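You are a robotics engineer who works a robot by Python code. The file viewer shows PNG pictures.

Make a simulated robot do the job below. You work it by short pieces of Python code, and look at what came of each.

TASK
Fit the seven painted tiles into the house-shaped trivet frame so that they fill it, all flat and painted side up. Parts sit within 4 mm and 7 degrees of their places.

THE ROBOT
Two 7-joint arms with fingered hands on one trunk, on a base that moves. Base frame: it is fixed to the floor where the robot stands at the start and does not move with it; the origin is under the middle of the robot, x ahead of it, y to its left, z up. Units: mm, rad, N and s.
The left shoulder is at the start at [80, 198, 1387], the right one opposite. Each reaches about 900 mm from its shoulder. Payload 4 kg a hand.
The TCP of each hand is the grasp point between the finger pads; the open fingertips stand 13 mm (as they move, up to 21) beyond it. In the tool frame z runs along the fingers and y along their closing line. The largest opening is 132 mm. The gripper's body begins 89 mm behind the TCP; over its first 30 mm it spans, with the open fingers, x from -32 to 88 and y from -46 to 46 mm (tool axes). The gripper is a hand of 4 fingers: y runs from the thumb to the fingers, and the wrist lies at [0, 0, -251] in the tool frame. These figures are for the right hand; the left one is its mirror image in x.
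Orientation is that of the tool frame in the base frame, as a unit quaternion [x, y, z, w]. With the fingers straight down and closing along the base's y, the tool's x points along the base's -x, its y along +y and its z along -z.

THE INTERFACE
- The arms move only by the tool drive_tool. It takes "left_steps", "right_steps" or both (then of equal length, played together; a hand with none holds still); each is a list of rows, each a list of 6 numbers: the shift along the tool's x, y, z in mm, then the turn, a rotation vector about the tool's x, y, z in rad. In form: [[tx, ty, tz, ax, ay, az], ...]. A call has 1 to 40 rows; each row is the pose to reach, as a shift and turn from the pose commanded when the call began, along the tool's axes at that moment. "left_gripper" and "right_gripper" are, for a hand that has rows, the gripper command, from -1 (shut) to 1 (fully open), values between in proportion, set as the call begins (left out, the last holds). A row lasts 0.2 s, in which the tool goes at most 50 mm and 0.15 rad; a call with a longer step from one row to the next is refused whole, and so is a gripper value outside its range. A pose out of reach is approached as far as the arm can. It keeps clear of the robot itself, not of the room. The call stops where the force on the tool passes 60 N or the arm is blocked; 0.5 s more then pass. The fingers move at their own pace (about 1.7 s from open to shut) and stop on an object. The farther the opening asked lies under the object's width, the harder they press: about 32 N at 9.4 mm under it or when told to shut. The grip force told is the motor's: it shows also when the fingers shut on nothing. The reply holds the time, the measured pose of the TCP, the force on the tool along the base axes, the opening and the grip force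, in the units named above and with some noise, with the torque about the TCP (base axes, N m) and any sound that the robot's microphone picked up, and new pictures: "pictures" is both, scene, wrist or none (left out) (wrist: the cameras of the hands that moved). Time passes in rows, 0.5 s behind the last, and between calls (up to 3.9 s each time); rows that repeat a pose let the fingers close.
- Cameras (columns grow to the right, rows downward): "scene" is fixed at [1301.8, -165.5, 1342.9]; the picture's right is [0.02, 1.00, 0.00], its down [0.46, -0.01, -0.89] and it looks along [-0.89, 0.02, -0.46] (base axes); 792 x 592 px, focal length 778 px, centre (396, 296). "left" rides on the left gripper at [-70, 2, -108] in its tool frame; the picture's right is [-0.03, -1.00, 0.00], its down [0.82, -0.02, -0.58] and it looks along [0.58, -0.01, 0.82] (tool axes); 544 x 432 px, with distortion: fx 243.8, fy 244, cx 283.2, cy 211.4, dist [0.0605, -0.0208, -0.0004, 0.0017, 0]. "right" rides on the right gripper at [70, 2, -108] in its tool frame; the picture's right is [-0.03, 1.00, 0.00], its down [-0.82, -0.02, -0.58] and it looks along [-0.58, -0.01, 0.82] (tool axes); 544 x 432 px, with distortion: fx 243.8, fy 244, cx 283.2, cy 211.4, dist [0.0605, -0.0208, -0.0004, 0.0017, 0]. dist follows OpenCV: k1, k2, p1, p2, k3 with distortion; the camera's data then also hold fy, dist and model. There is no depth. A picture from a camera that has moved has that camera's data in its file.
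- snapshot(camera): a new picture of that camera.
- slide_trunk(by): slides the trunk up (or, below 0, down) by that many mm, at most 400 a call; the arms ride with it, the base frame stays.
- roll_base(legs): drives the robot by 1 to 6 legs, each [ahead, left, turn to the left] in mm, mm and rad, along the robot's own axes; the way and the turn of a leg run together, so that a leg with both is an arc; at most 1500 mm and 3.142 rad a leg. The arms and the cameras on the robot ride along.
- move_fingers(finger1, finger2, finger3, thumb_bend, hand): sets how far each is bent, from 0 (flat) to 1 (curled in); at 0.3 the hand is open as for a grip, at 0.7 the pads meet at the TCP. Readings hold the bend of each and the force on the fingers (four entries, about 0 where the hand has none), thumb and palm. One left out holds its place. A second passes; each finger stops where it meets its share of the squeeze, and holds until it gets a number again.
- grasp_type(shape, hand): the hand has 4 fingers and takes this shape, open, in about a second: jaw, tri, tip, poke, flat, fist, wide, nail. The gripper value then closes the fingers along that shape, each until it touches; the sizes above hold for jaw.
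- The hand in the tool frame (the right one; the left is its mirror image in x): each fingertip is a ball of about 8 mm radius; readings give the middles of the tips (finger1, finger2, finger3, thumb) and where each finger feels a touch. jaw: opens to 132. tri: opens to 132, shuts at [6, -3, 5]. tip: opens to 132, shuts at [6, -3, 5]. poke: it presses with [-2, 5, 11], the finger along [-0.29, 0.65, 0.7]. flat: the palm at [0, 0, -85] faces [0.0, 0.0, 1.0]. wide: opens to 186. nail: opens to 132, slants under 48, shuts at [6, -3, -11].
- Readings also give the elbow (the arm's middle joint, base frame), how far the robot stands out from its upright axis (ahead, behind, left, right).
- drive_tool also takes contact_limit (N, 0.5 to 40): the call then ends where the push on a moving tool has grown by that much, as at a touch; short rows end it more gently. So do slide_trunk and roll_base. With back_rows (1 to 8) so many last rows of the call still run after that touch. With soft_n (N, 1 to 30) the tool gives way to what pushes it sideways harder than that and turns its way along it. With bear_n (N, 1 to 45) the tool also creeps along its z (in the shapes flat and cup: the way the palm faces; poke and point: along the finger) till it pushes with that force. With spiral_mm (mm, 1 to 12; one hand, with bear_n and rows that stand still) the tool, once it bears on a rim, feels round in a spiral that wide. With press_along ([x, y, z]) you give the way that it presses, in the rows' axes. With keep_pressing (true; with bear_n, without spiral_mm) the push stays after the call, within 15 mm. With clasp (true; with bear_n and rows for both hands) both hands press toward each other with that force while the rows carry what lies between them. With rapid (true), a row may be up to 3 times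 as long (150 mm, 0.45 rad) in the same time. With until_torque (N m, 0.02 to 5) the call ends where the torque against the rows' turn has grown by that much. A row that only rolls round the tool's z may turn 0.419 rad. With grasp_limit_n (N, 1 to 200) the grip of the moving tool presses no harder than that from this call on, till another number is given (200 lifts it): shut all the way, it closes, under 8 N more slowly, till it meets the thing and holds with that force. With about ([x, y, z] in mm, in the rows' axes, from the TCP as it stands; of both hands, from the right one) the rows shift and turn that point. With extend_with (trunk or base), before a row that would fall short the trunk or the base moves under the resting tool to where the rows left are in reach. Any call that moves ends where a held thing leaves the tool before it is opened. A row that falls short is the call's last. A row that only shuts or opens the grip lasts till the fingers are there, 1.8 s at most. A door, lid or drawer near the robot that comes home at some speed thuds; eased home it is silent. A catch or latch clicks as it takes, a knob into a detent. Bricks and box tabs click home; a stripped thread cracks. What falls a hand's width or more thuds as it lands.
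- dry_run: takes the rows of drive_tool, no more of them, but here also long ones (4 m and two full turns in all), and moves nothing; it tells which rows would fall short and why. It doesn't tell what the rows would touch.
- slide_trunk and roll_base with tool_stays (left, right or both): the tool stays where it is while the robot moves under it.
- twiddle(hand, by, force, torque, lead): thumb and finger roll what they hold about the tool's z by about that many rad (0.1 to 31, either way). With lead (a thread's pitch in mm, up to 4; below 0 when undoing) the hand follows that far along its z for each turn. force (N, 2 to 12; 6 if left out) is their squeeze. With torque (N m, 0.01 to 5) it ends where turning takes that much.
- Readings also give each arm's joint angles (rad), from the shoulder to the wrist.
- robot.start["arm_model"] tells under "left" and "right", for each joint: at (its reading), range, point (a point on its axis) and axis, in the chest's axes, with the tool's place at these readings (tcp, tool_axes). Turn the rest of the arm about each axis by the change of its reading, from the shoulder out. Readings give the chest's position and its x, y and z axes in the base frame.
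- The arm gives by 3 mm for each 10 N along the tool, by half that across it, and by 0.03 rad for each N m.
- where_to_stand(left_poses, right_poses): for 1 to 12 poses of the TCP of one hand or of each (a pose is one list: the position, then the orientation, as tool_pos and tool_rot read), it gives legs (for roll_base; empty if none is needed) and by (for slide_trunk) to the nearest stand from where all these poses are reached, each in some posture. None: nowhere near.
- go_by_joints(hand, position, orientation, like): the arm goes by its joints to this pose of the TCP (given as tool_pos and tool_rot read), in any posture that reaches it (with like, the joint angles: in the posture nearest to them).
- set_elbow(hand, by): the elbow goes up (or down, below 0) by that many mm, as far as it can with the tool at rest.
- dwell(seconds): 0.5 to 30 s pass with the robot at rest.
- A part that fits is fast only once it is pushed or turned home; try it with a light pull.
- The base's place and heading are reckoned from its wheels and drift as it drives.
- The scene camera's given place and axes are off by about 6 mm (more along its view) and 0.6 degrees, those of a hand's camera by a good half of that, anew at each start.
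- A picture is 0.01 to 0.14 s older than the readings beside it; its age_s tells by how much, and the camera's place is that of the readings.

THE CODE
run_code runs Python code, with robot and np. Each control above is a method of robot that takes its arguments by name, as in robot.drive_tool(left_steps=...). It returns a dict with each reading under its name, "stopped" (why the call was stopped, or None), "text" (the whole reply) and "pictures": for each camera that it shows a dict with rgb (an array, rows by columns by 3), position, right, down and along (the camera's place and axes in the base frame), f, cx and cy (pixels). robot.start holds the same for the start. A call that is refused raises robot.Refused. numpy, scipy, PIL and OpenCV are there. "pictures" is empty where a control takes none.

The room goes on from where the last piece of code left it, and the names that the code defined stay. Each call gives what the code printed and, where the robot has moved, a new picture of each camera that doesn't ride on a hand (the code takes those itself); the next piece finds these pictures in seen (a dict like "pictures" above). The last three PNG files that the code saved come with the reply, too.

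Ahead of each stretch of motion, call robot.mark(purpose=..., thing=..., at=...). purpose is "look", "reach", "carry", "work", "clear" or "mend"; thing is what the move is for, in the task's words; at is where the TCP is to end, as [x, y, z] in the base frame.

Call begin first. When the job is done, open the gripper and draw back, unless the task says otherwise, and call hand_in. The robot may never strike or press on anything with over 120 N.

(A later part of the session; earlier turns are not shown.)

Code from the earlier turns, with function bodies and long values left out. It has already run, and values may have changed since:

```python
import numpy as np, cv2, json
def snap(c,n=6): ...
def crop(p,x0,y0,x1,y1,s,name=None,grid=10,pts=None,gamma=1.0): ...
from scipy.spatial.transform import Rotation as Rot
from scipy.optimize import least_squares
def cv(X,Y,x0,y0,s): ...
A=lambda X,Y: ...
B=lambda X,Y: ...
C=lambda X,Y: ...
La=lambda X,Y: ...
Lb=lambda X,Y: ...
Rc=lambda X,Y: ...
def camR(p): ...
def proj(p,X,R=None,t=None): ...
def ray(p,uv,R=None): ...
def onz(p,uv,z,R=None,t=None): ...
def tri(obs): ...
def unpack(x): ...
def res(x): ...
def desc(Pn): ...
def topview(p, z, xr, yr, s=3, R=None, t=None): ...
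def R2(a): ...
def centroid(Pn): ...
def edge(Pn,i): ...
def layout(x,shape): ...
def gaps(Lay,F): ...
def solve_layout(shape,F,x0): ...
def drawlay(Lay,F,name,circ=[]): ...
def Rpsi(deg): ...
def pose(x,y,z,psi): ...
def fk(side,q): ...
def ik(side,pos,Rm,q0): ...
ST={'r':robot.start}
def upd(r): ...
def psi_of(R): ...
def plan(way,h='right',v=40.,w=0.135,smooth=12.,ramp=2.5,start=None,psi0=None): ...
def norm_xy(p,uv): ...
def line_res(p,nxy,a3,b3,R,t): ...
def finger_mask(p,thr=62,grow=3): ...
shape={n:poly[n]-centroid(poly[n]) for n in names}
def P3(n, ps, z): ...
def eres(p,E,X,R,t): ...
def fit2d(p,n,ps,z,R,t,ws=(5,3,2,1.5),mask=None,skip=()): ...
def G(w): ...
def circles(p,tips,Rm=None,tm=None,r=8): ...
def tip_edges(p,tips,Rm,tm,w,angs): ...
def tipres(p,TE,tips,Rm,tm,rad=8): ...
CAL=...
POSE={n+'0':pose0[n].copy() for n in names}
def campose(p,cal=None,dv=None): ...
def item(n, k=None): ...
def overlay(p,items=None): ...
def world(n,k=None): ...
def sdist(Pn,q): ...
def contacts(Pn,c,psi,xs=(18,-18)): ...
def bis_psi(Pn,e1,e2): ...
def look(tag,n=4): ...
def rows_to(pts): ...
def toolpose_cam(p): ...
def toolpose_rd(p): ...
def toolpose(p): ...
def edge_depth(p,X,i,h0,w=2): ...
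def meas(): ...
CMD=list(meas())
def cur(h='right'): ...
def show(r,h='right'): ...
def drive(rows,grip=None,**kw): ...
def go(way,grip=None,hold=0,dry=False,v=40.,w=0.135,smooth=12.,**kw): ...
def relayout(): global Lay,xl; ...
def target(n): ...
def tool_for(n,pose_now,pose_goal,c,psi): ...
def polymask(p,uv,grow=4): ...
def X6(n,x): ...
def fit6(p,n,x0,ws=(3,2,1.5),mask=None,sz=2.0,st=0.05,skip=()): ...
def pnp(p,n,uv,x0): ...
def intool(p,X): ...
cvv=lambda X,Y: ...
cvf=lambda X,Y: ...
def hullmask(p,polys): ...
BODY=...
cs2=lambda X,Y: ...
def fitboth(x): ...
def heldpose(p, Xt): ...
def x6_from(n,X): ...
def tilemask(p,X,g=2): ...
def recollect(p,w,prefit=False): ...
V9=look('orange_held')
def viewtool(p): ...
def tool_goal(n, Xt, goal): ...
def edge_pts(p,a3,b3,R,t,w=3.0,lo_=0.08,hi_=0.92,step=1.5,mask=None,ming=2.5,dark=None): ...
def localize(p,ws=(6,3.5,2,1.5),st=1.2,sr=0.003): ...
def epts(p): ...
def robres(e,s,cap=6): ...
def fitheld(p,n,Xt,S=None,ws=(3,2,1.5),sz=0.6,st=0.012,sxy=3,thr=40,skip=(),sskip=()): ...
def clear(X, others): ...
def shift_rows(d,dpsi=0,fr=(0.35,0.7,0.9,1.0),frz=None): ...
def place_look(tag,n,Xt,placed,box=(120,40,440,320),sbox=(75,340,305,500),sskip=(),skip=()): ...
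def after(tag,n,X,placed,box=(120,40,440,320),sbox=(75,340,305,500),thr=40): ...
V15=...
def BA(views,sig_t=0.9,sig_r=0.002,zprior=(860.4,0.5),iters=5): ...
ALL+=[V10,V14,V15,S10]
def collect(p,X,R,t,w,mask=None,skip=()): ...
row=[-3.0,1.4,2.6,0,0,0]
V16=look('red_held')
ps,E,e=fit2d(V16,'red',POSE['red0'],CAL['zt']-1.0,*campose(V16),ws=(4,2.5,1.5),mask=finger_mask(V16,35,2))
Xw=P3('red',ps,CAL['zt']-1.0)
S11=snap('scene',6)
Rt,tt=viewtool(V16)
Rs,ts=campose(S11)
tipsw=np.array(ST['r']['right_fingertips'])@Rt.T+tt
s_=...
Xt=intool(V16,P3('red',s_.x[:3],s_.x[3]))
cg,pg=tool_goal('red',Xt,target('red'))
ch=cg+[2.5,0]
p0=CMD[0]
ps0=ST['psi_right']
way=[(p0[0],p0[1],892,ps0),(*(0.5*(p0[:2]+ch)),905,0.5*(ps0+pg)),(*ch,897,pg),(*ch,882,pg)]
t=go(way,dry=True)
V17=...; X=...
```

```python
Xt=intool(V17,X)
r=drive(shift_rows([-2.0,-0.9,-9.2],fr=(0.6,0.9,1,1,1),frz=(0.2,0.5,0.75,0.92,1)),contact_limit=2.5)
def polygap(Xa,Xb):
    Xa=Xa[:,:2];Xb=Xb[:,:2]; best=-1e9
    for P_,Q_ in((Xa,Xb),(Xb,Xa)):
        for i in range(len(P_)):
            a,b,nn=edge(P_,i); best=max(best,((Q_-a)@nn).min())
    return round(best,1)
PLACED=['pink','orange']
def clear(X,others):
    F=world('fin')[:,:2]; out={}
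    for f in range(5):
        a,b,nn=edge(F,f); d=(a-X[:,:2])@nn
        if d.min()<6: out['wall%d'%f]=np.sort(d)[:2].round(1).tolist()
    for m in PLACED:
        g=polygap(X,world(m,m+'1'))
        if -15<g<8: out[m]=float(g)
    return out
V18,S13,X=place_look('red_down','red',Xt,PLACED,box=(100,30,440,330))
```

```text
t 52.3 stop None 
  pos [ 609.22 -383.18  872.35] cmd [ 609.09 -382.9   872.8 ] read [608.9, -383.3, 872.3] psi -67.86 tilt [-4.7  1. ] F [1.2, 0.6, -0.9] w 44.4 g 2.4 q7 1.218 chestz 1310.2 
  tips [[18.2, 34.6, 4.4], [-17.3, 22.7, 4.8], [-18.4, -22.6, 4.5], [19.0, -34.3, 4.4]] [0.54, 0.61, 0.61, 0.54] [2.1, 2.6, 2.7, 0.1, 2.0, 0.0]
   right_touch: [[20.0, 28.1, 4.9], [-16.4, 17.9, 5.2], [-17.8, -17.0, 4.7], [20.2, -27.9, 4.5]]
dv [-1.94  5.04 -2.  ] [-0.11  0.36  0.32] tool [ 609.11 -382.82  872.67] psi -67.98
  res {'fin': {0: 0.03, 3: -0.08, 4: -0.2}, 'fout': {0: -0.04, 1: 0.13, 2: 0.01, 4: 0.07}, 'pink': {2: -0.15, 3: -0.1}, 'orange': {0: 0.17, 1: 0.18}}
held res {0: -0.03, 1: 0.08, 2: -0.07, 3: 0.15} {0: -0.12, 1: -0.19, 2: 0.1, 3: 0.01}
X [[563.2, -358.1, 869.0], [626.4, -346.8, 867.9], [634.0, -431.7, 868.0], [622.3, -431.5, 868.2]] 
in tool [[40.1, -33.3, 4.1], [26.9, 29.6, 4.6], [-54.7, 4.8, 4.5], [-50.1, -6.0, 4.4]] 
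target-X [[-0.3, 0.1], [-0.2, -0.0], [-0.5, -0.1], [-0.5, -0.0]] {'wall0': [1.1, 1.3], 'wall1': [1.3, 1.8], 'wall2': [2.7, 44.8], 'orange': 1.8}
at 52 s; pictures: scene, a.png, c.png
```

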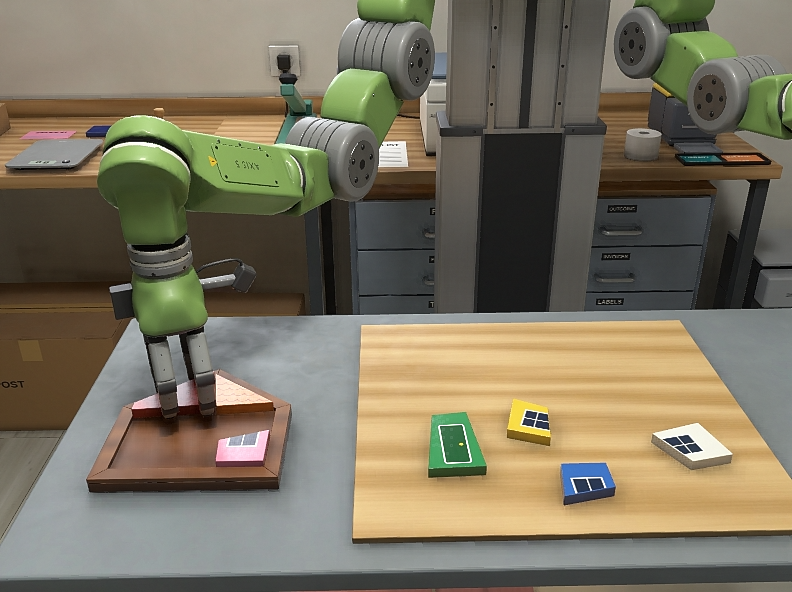

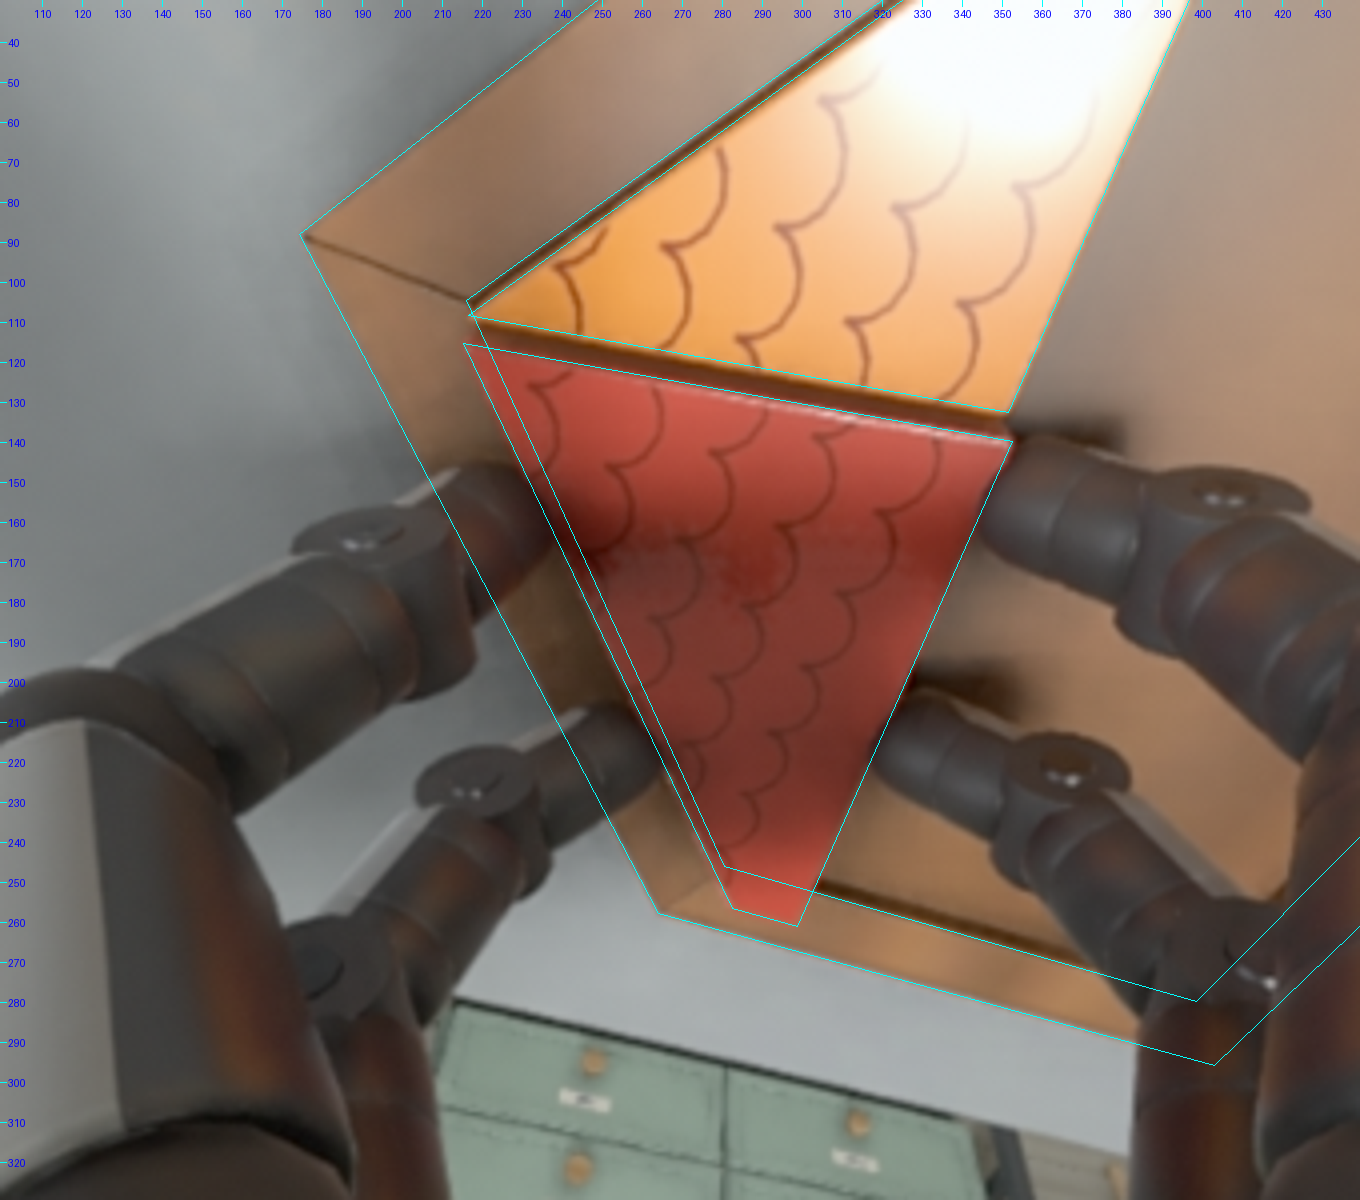

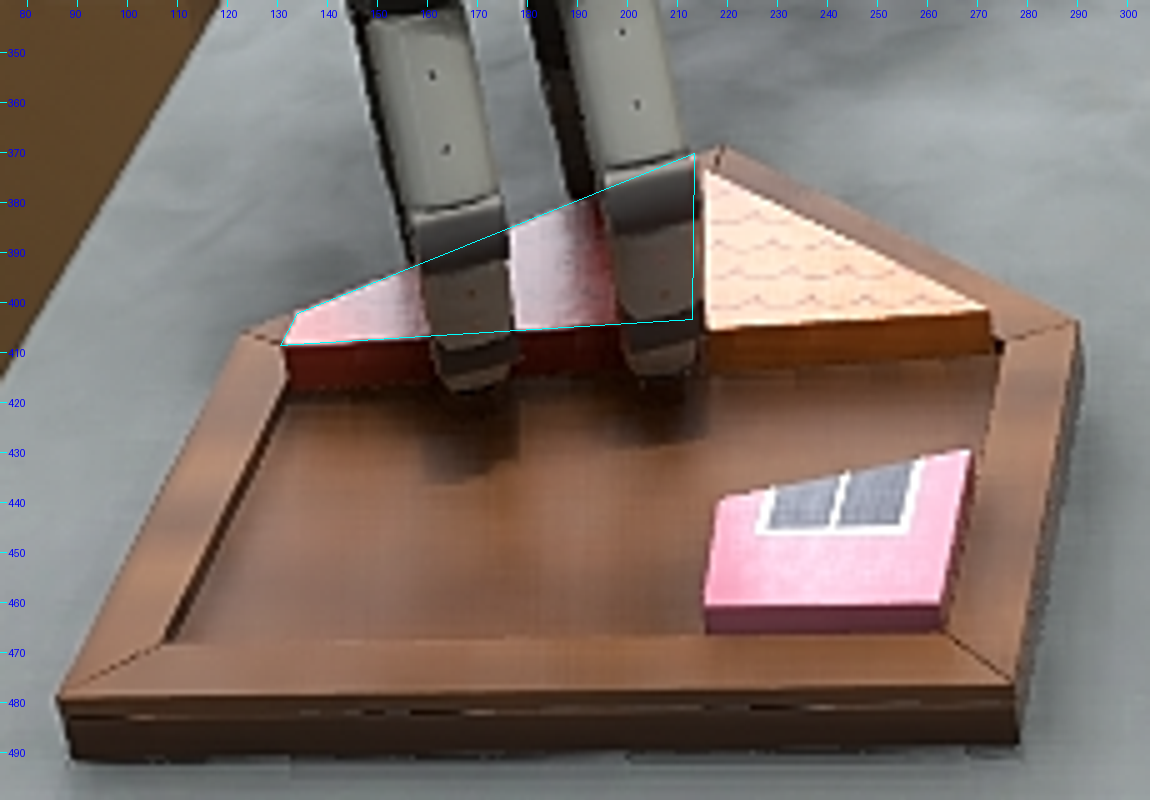

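```python
robot.mark(purpose='clear',thing='red roof tile',at=list(CMD[0]))
r=drive([[0]*6],grip=G(64))
V19,S14=after('red_rel','red',X,PLACED,box=(100,30,440,330),thr=35)
```

```text
t 53.6 stop None 
  pos [ 609.22 -383.24  872.6 ] cmd [ 609.09 -382.9   872.8 ] read [608.9, -383.3, 872.6] psi -67.87 tilt [-4.7  0.9] F [0.1, -1.0, 1.3] w 64.8 g 0.0 q7 1.218 chestz 1310.2 
  tips [[17.7, 41.3, 4.4], [-18.2, 39.4, 4.8], [-18.6, -39.7, 6.7], [18.9, -40.7, 5.3]] [0.5, 0.51, 0.51, 0.5] [0.0, 0.0, 0.0, 0.1, 0.0, 0.0]
dv [-2.33  4.97 -2.25] [-0.1   0.36  0.3 ] tool [ 609.11 -382.88  872.9 ] psi -68.00
  res {'fin': {0: 0.01, 3: -0.04, 4: -0.2}, 'fout': {0: -0.05, 1: 0.15, 2: -0.0, 4: 0.07}, 'pink': {2: -0.14, 3: -0.07}, 'orange': {0: 0.13, 1: 0.18}}
err 0.35200765567565095 X [[562.3, -357.8, 864.4], [625.5, -346.0, 864.4], [633.7, -430.9, 864.4], [622.0, -430.7, 864.4]] 
target-X [[0.6, -0.2], [0.7, -0.8], [-0.2, -0.9], [-0.2, -0.8]] {'wall0': [2.0, 2.0], 'wall1': [0.8, 2.0], 'wall2': [1.8, 43.5], 'orange': 1.2}
at 54 s; pictures: scene, a.png, c.png
```

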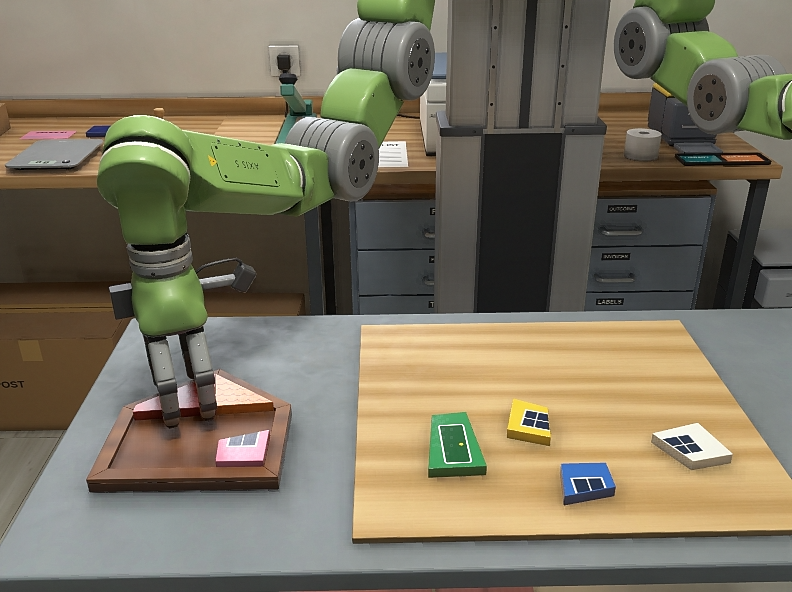

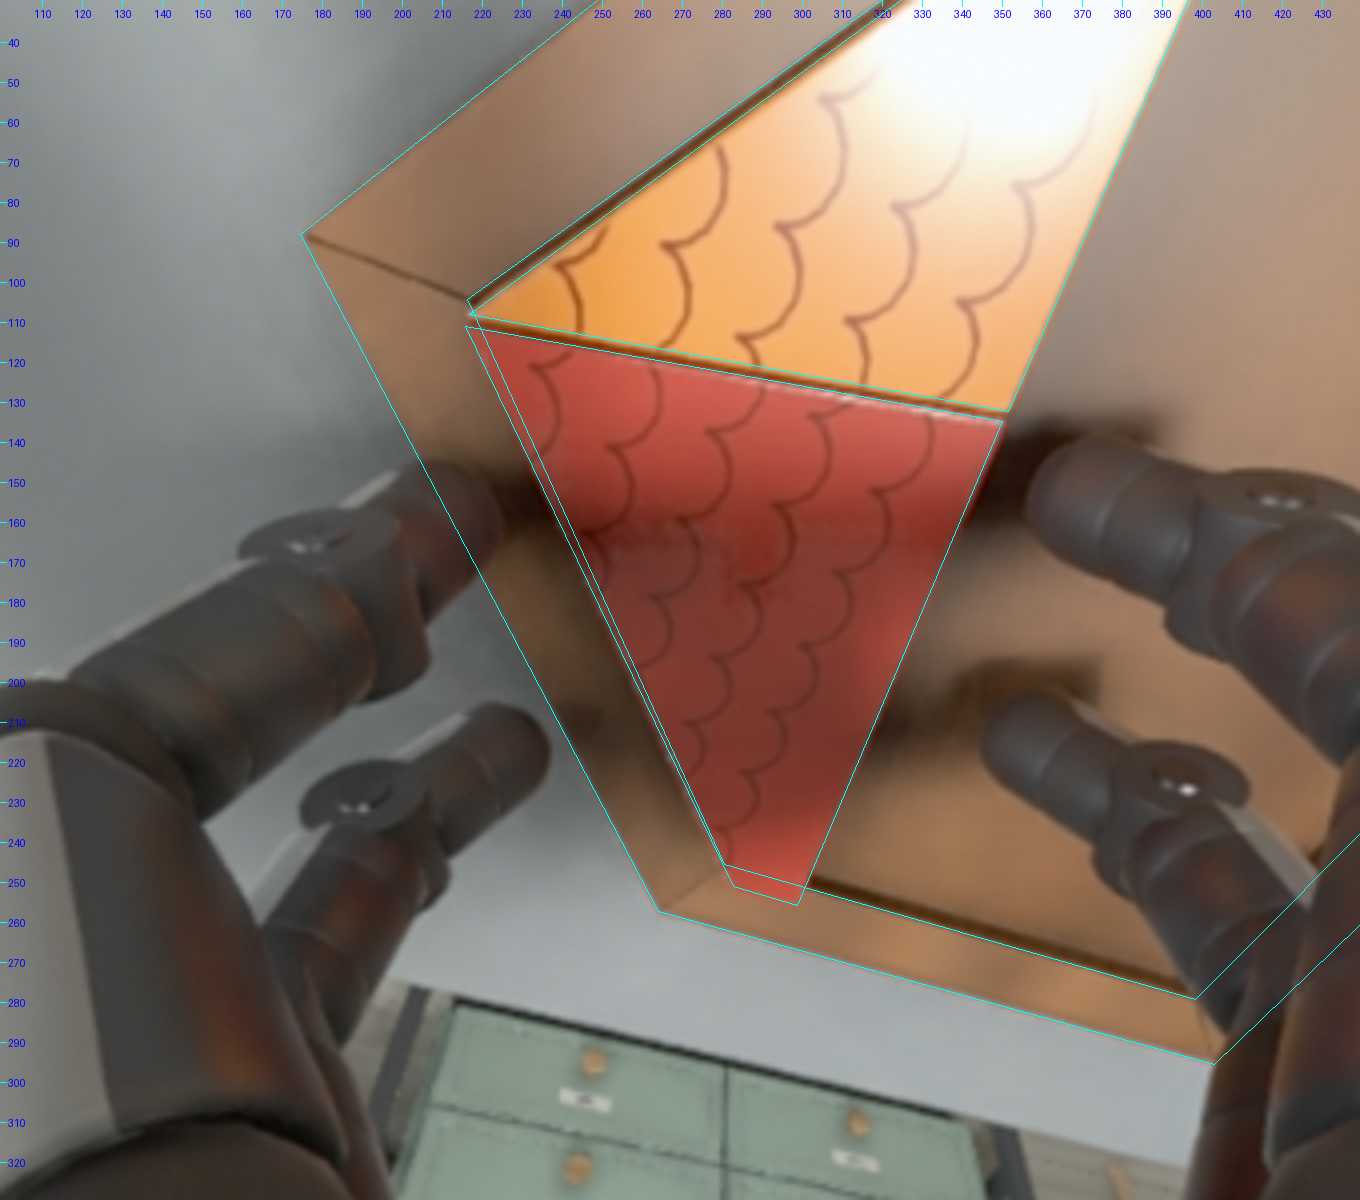

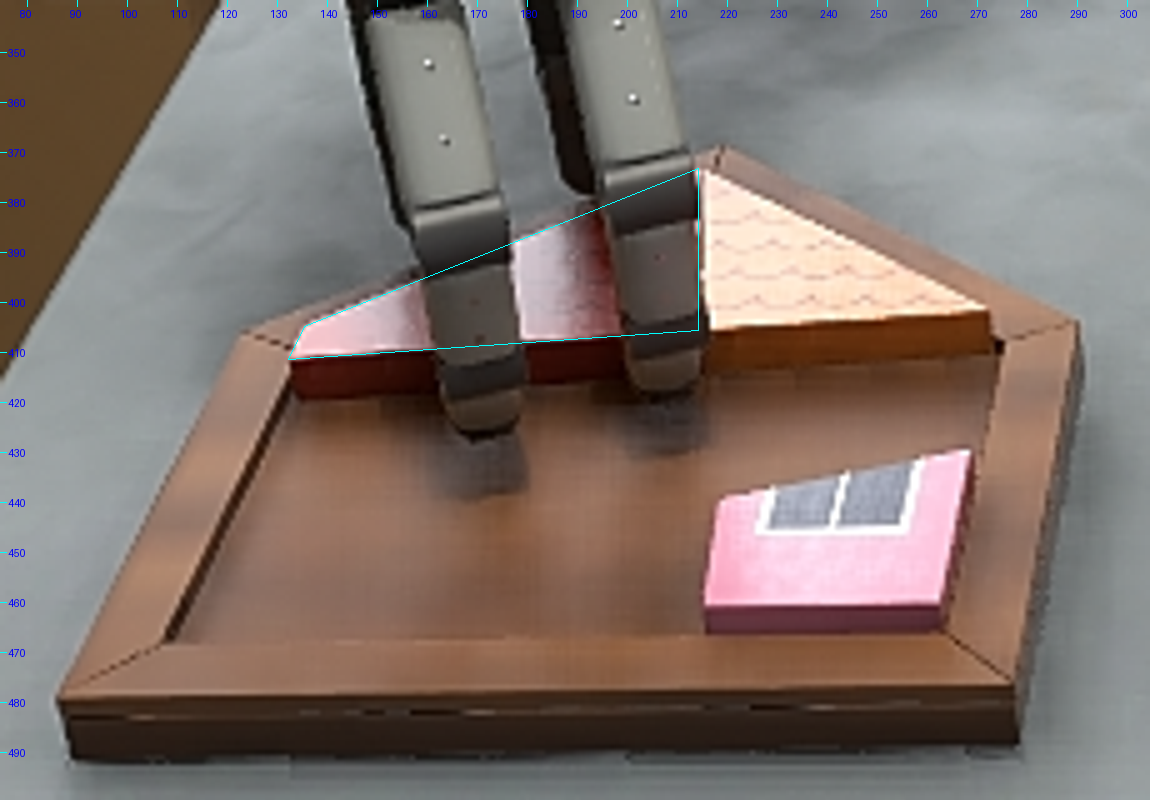

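```python
PLACED.append('red')
def centre4(W,c,psi,e):
    M=Rpsi(psi).as_matrix()[:2,:2]
    for it in range(3):
        cs_=contacts(W,c,psi); c=c+M@[0,np.mean([a_[1] for a_ in cs_])]
        best=max(np.arange(-6,6.1,0.5),key=lambda dx:min(min(a_[4],a_[5]) if a_[3] in e else -1 for a_ in contacts(W,c+M@[dx,0],psi))) if it==0 else 0
        c=c+M@[best,0]
    return c
W=world('blue')[:,:2]; psi=bis_psi(W,0,2); psi=(psi+170)%180-170; c=centre4(W,centroid(W),psi,(0,2))
print(psi,c,centroid(W),contacts(W,c,psi))
p0=CMD[0]; ps0=ST['psi_right']
way=[(p0[0],p0[1],897,ps0),(*(0.5*(p0[:2]+c)),912,0.5*(ps0+psi)),(*c,897,psi),(*c,866.5,psi)]
t=go(way,dry=True)
if 'every row' in t:
    robot.mark(purpose='reach',thing='blue tile',at=[*c,864])
    r=go(way)
    V20=look('blue_low'); V20['items']=[item('blue')]
    crop(V20,130,40,460,330,3,'a.png',pts=overlay(V20),gamma=0.8)
    S15=snap('scene',6); S15['items']=[item('fin'),item('fout')]+[item(m,m+'1') for m in PLACED]
    crop(S15,75,355,305,505,5,'c.png',pts=overlay(S15))
```

```text
-83.60026628956729 [742.86  27.55] [744.1   23.67] [(18, np.float64(25.5), 'edge', 2, np.float64(1.8), np.float64(49.2)), (18, np.float64(-25.5), 'edge', 0, np.float64(38.4), np.float64(5.4)), (-18, np.float64(29.6), 'edge', 2, np.float64(38.0), np.float64(13.0)), (-18, np.float64(-29.6), 'edge', 0, np.float64(2.2), np.float64(41.6))]
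15 every row is in reach
t 57.8 stop None 
  pos [742.87  26.39 866.43] cmd [742.86  27.55 866.5 ] read [742.2, 26.0, 867.0] psi -83.51 tilt [1.4 0.3] F [0.5, -0.1, -0.3] w 64.3 g 0.1 q7 2.545 chestz 1309.9 
  tips [[17.7, 41.3, 4.4], [-18.2, 39.4, 4.8], [-18.6, -39.7, 6.7], [18.6, -40.0, 5.5]] [0.5, 0.51, 0.5, 0.5] [0.0, 0.1, 0.0, 0.0, 0.0, 0.0]
at 58 s; pictures: scene, a.png, c.png
```

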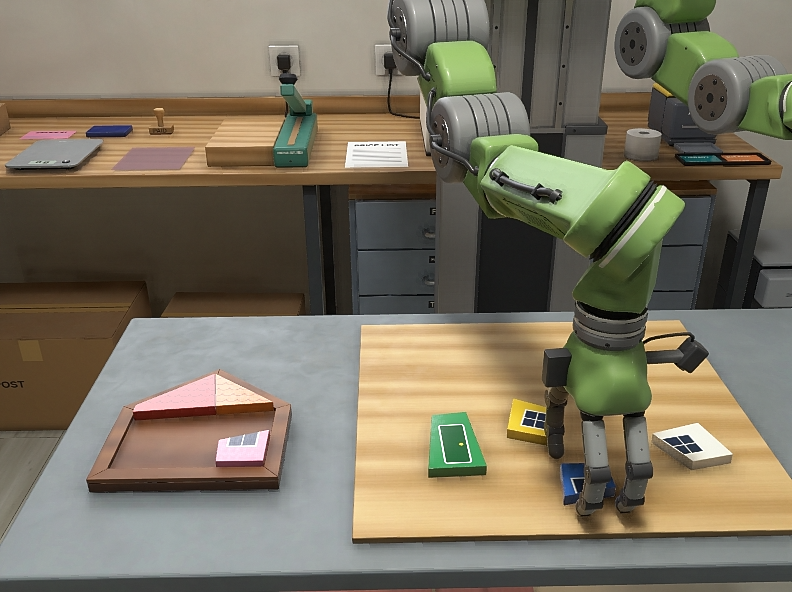

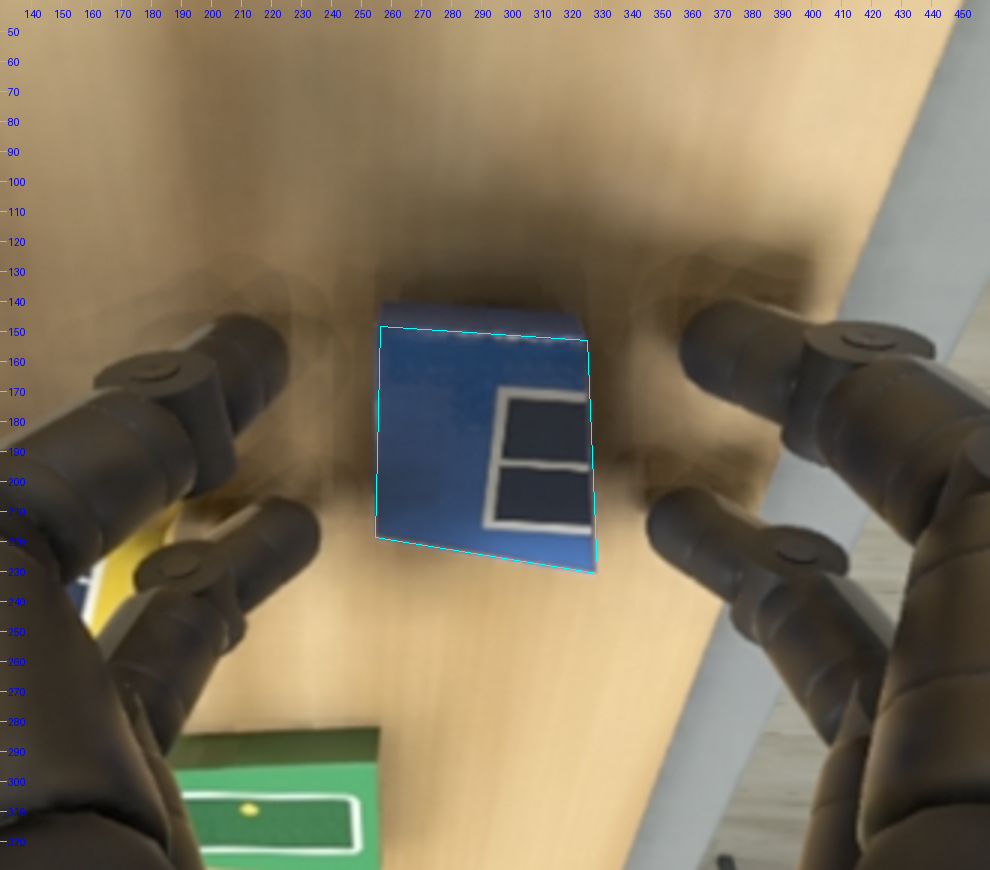

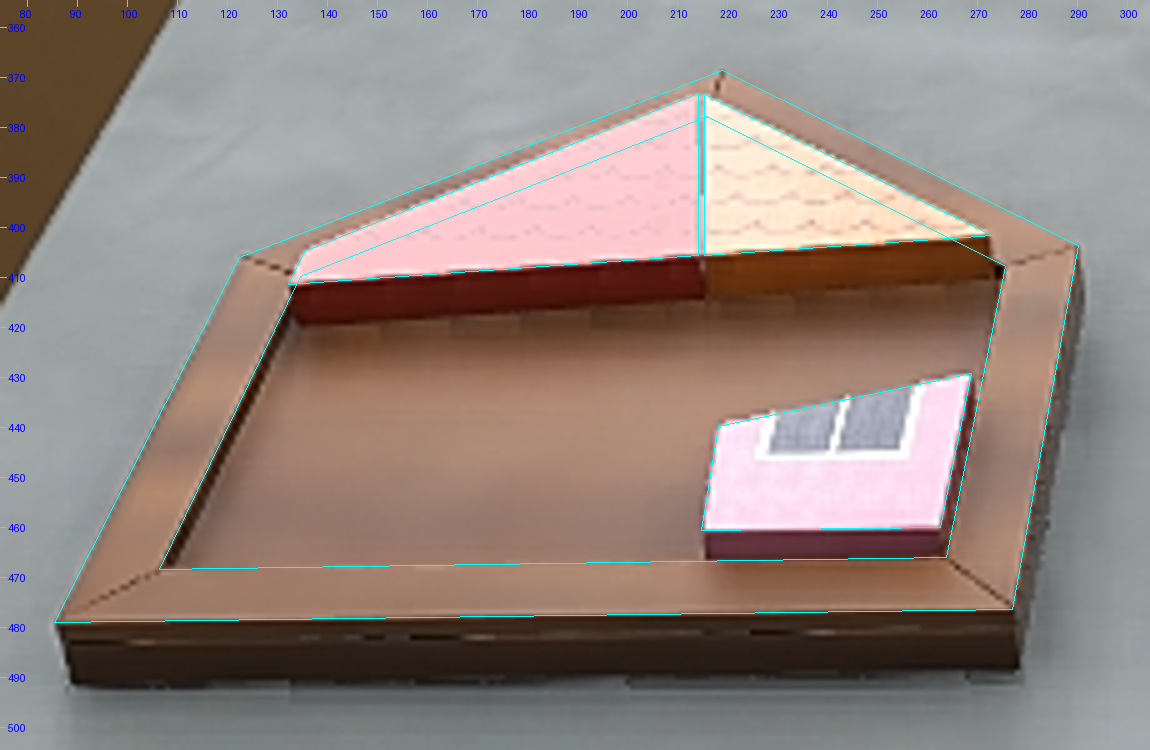

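```python
V20['items']=[item('blue'),item('green')]; V20['mask']=finger_mask(V20,45,3)|BODY
recollect(V20,2.5); recollect(V19,1.5); recollect(S15,1.0)
ALL+=[V19,V20,S15]
BA(ALL,iters=4)
for p in ALL: recollect(p,1.3 if 'dist' in p else 1.1)
BA(ALL,iters=4)
print(desc(shape['blue']),desc(shape['red']),desc(shape['fin']),sep='\n'); print(relayout()); print(V20['dv'])
W=world('blue')[:,:2]; psi=bis_psi(W,0,2); psi=(psi+170)%180-170; c=centre4(W,centroid(W),psi,(0,2))
Rt,tt=viewtool(V20); print(psi,c,tt,psi_of(Rot.from_matrix(Rt)),contacts(W,c,psi),intool(V20,world('blue')),toolpose_cam(V20)[1])
crop(V20,200,110,400,260,6,'a.png',pts=overlay(V20)+epts(V20),gamma=0.8)
```

```text
cost 170.1 he [2.7 2.9 7.8] [-2.29 -4.01 -2.51] sd [1.  0.9 1.8] [0.31 0.33 0.44] z [859.84 857.33 864.4 ] [0.4  0.53 0.52]
cost 164.0 he [2.8 2.9 7.9] [-2.29 -3.98 -2.51] sd [1.  0.9 1.8] [0.31 0.32 0.44] z [859.84 857.35 864.42] [0.4  0.53 0.52]
len [43.55 34.78 50.75 46.12] dir [ 89.86  -0.03 -77.67 172.46] ang [ 97.4   90.11 102.36  70.14] area -1858
len [64.73 85.58 12.05 94.2 ] dir [ 129.69   34.31  -61.8  -111.84] ang [ 61.53  84.63  83.89 129.96] area -3193
len [ 96.02  96.94  96.83  96.05 151.53] dir [179.71 128.55  51.03  -0.03 -90.2 ] ang [ 89.9  128.84 102.47 128.95  89.83] area -19113
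[1.07 1.56]
[ 0.   -0.    0.    0.17 -0.29 -0.39]
-83.90779681732437 [742.93  27.27] [743.04  26.1  866.04] -83.47771417728005 [(18, np.float64(25.6), 'edge', 2, np.float64(2.0), np.float64(48.7)), (18, np.float64(-25.6), 'edge', 0, np.float64(37.8), np.float64(5.8)), (-18, np.float64(29.6), 'edge', 2, np.float64(38.2), np.float64(12.5)), (-18, np.float64(-29.5), 'edge', 0, np.float64(1.6), np.float64(42.0))] [[-19.09 -21.94   6.14]
 [ 24.16 -16.89   6.18]
 [ 20.19  17.67   6.25]
 [-30.3   22.8    6.22]] [743.55  26.78 865.86]
at 58 s; pictures: a.png
```

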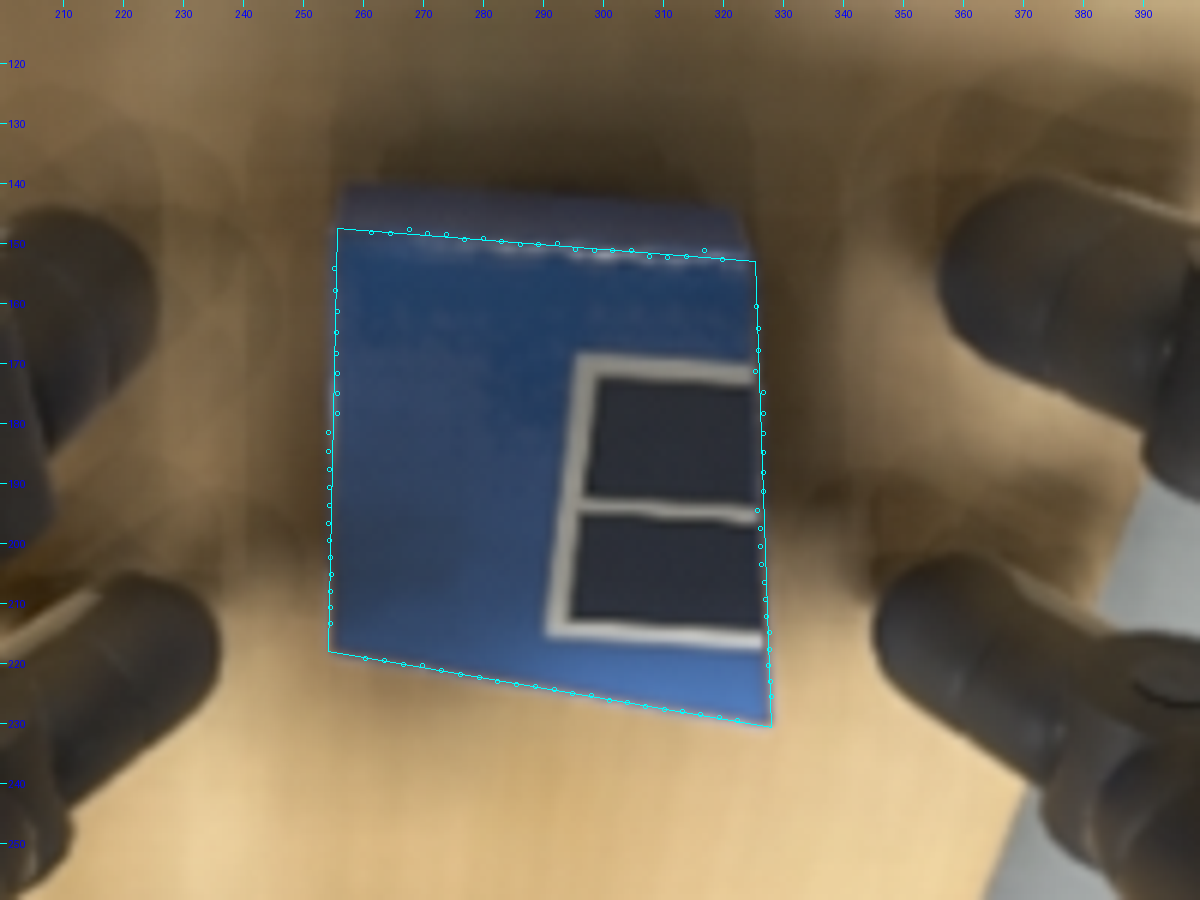

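```python
psi=-86.6; c=centre4(W,centroid(W),psi,(0,2)); c=c+Rpsi(psi).as_matrix()[:2,:2]@[-0.3,0]; print(contacts(W,c,psi))
d=np.r_[c-tt[:2],-2.8]; rows=shift_rows(d,psi-psi_of(Rot.from_matrix(Rt)),fr=(1,))
robot.mark(purpose='reach',thing='blue tile',at=list(CMD[0]+d))
r=drive(rows*8,grip=-1,grasp_limit_n=3); ST['psi_right']=psi
def heldfit(tag,n,thr=35,box=(190,100,400,260)):
    V=look(tag); V['items']=[item(n)]; R,t=campose(V); m=finger_mask(V,thr,2)
    ps,E,e=fit2d(V,n,POSE[n+'0'],CAL['zt'],R,t,ws=(5,3,2,1.5),mask=m)
    s_=least_squares(lambda x:np.concatenate([robres(eres(V,[e_],P3(n,x[:3],x[3]),R,t),0.35) for e_ in E]+[[(x[3]-CAL['zt'])/0.8]]),np.r_[ps,CAL['zt']],x_scale=[1,1,.03,1])
    Xw=P3(n,s_.x[:3],s_.x[3]); Xt=intool(V,Xw); print(Xt.round(1).tolist(),e,s_.x-np.r_[POSE[n+'0'],0],'camz',toolpose_cam(V)[1][2])
    crop(V,*box,5,'a.png',pts=[proj(V,Xw,R,t)],gamma=0.7); return V,Xt
V21,Xt=heldfit('blue_held','blue')
```

```text
[(18, np.float64(24.8), 'edge', 2, np.float64(3.5), np.float64(47.3)), (18, np.float64(-26.5), 'edge', 0, np.float64(38.8), np.float64(4.8)), (-18, np.float64(30.5), 'edge', 2, np.float64(39.9), np.float64(10.8)), (-18, np.float64(-28.7), 'edge', 0, np.float64(2.7), np.float64(40.9))]
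t 59.7 stop None 
  pos [742.21  28.03 863.37] cmd [742.92  28.47 863.7 ] read [742.1, 28.5, 863.6] psi -86.48 tilt [-0.2  1.2] F [0.6, -0.2, -0.4] w 34.6 g 3.3 q7 2.602 chestz 1309.9 
  tips [[17.6, 24.1, 4.9], [-18.0, 27.6, 3.8], [-18.2, -27.8, 5.0], [19.5, -24.6, 5.1]] [0.61, 0.58, 0.58, 0.6] [2.5, 3.2, 2.6, 0.0, 3.1, 0.0]
   right_touch: [[18.2, 16.8, 5.1], [-18.7, 21.9, 5.3], [-19.1, -22.1, 5.5], [17.9, -17.8, 5.7]]
[[-21.0, -22.0, 3.4], [22.4, -18.0, 3.4], [19.3, 16.6, 3.4], [-31.1, 23.0, 3.4]] 0.22731937381891068 [ -1.38   0.6   -0.03 859.97] camz 863.1379228708299
at 60 s; pictures: scene, a.png
```

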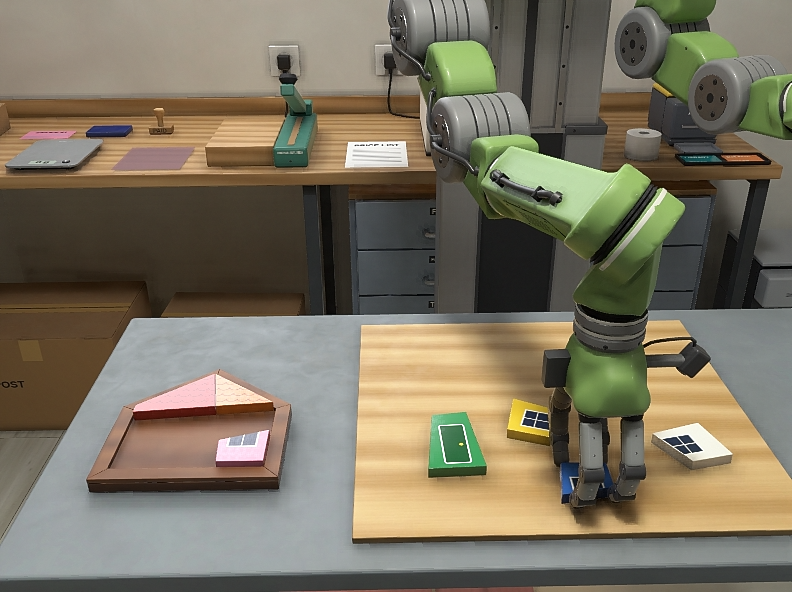

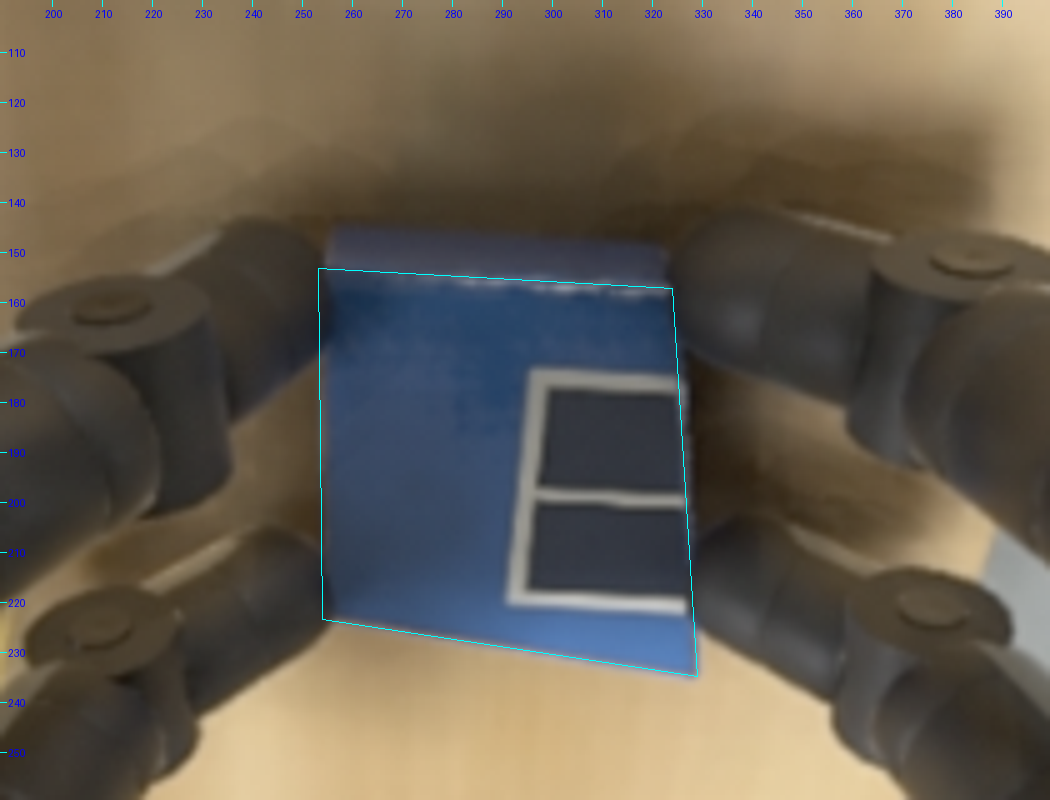

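```python
cg,pg=tool_goal('blue',Xt,target('blue')); print(cg,pg)
ch=cg+[-1.5,1.5]
p0=CMD[0]; ps0=ST['psi_right']
way=[(p0[0],p0[1],890,ps0+3),(*(0.5*(p0[:2]+ch)),905,0.5*(ps0+pg)),(*ch,895,pg-3),(*ch,880,pg)]
t=go(way,dry=True,w=0.145)
if 'every row' in t:
    robot.mark(purpose='carry',thing='blue tile',at=[*cg,872])
    r=go(way,w=0.145)
    V22,S16,X=place_look('blue_over','blue',Xt,PLACED,box=(130,50,440,330))
```

```text
[ 696.17 -411.26] 94.57667188646843
25 right hand would fall short: row 25 (row 25: joint 7 at its end (1 is at the shoulder); short by 3.0 mm and 1.902 rad; another posture of the arm reaches the last pose; with extend_with the robot looks for a place from which the rows are in reach)
at 60 s; pictures: scene
```

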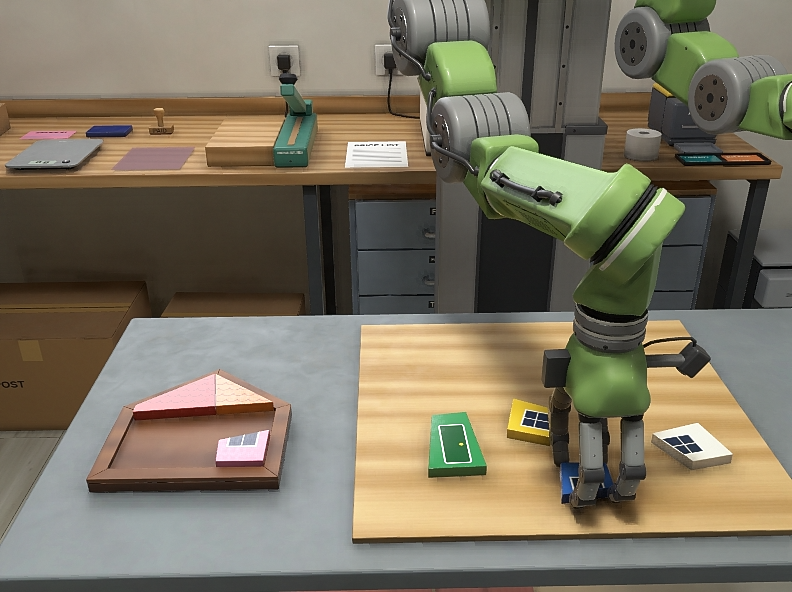

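```python
_plan=plan
def plan(*a,**k):
    rows,Q=_plan(*a,**k); prev=np.zeros(3)
    for r_ in rows:
        v=np.array(r_[3:]); n=np.linalg.norm(v)
        if n>1:
            alt=v*(n-2*np.pi)/n
            if np.linalg.norm(alt-prev)<np.linalg.norm(v-prev): v=alt
        r_[3:]=[float(x) for x in v]; prev=v
    return rows,Q
t=go(way,dry=True,w=0.145)
if 'every row' in t:
    robot.mark(purpose='carry',thing='blue tile',at=[*cg,872])
    r=go(way,w=0.145)
    V22,S16,X=place_look('blue_over','blue',Xt,PLACED,box=(130,50,440,330))
```

```text
25 every row is in reach
t 65.7 stop None 
  pos [ 694.93 -409.3   880.62] cmd [ 694.67 -409.76  880.  ] read [694.3, -409.3, 880.8] psi 94.53 tilt [ 2.7 -1.1] F [1.3, 0.4, -0.6] w 34.7 g 3.0 q7 -1.304 chestz 1310.0 
  tips [[17.6, 24.1, 4.9], [-18.0, 27.6, 3.8], [-18.2, -27.8, 5.0], [19.5, -24.6, 5.1]] [0.6, 0.58, 0.58, 0.6] [2.6, 3.1, 2.8, 0.1, 2.9, 0.1]
   right_touch: [[18.4, 17.4, 4.9], [-19.2, 22.0, 5.1], [-19.3, -22.0, 5.2], [18.3, -17.5, 4.8]]
dv [ 1.6   1.24 -0.47] [-0.59 -0.62 -0.94] tool [ 694.34 -409.91  879.67] psi 94.50
  res {'fin': {0: -0.1, 3: 0.18, 4: -0.35}, 'fout': {0: 0.8, 1: -0.08, 2: 0.09, 3: -0.16, 4: -0.17}, 'pink': {0: -0.09, 1: 0.11, 2: -0.31, 3: -0.53}, 'orange': {0: -0.13, 1: -0.02}, 'red': {2: -0.01, 3: 0.0}}
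held res {0: 0.2, 1: -0.05, 2: 0.19, 3: -0.11} {0: -0.0, 1: -0.19, 2: 0.07, 3: 0.22}
X [[714.0, -387.6, 877.2], [713.3, -431.2, 876.8], [678.5, -430.7, 876.7], [668.4, -381.0, 877.1]] 
in tool [[-20.7, -21.3, 2.5], [22.7, -17.2, 2.9], [19.5, 17.4, 2.9], [-30.9, 23.6, 2.6]] 
target-X [[2.4, -0.9], [2.6, -0.9], [2.6, -1.1], [2.4, -1.1]] {'wall0': [2.0, 2.3], 'wall4': [3.3, 3.9]}
at 66 s; pictures: scene, a.png, c.png
```

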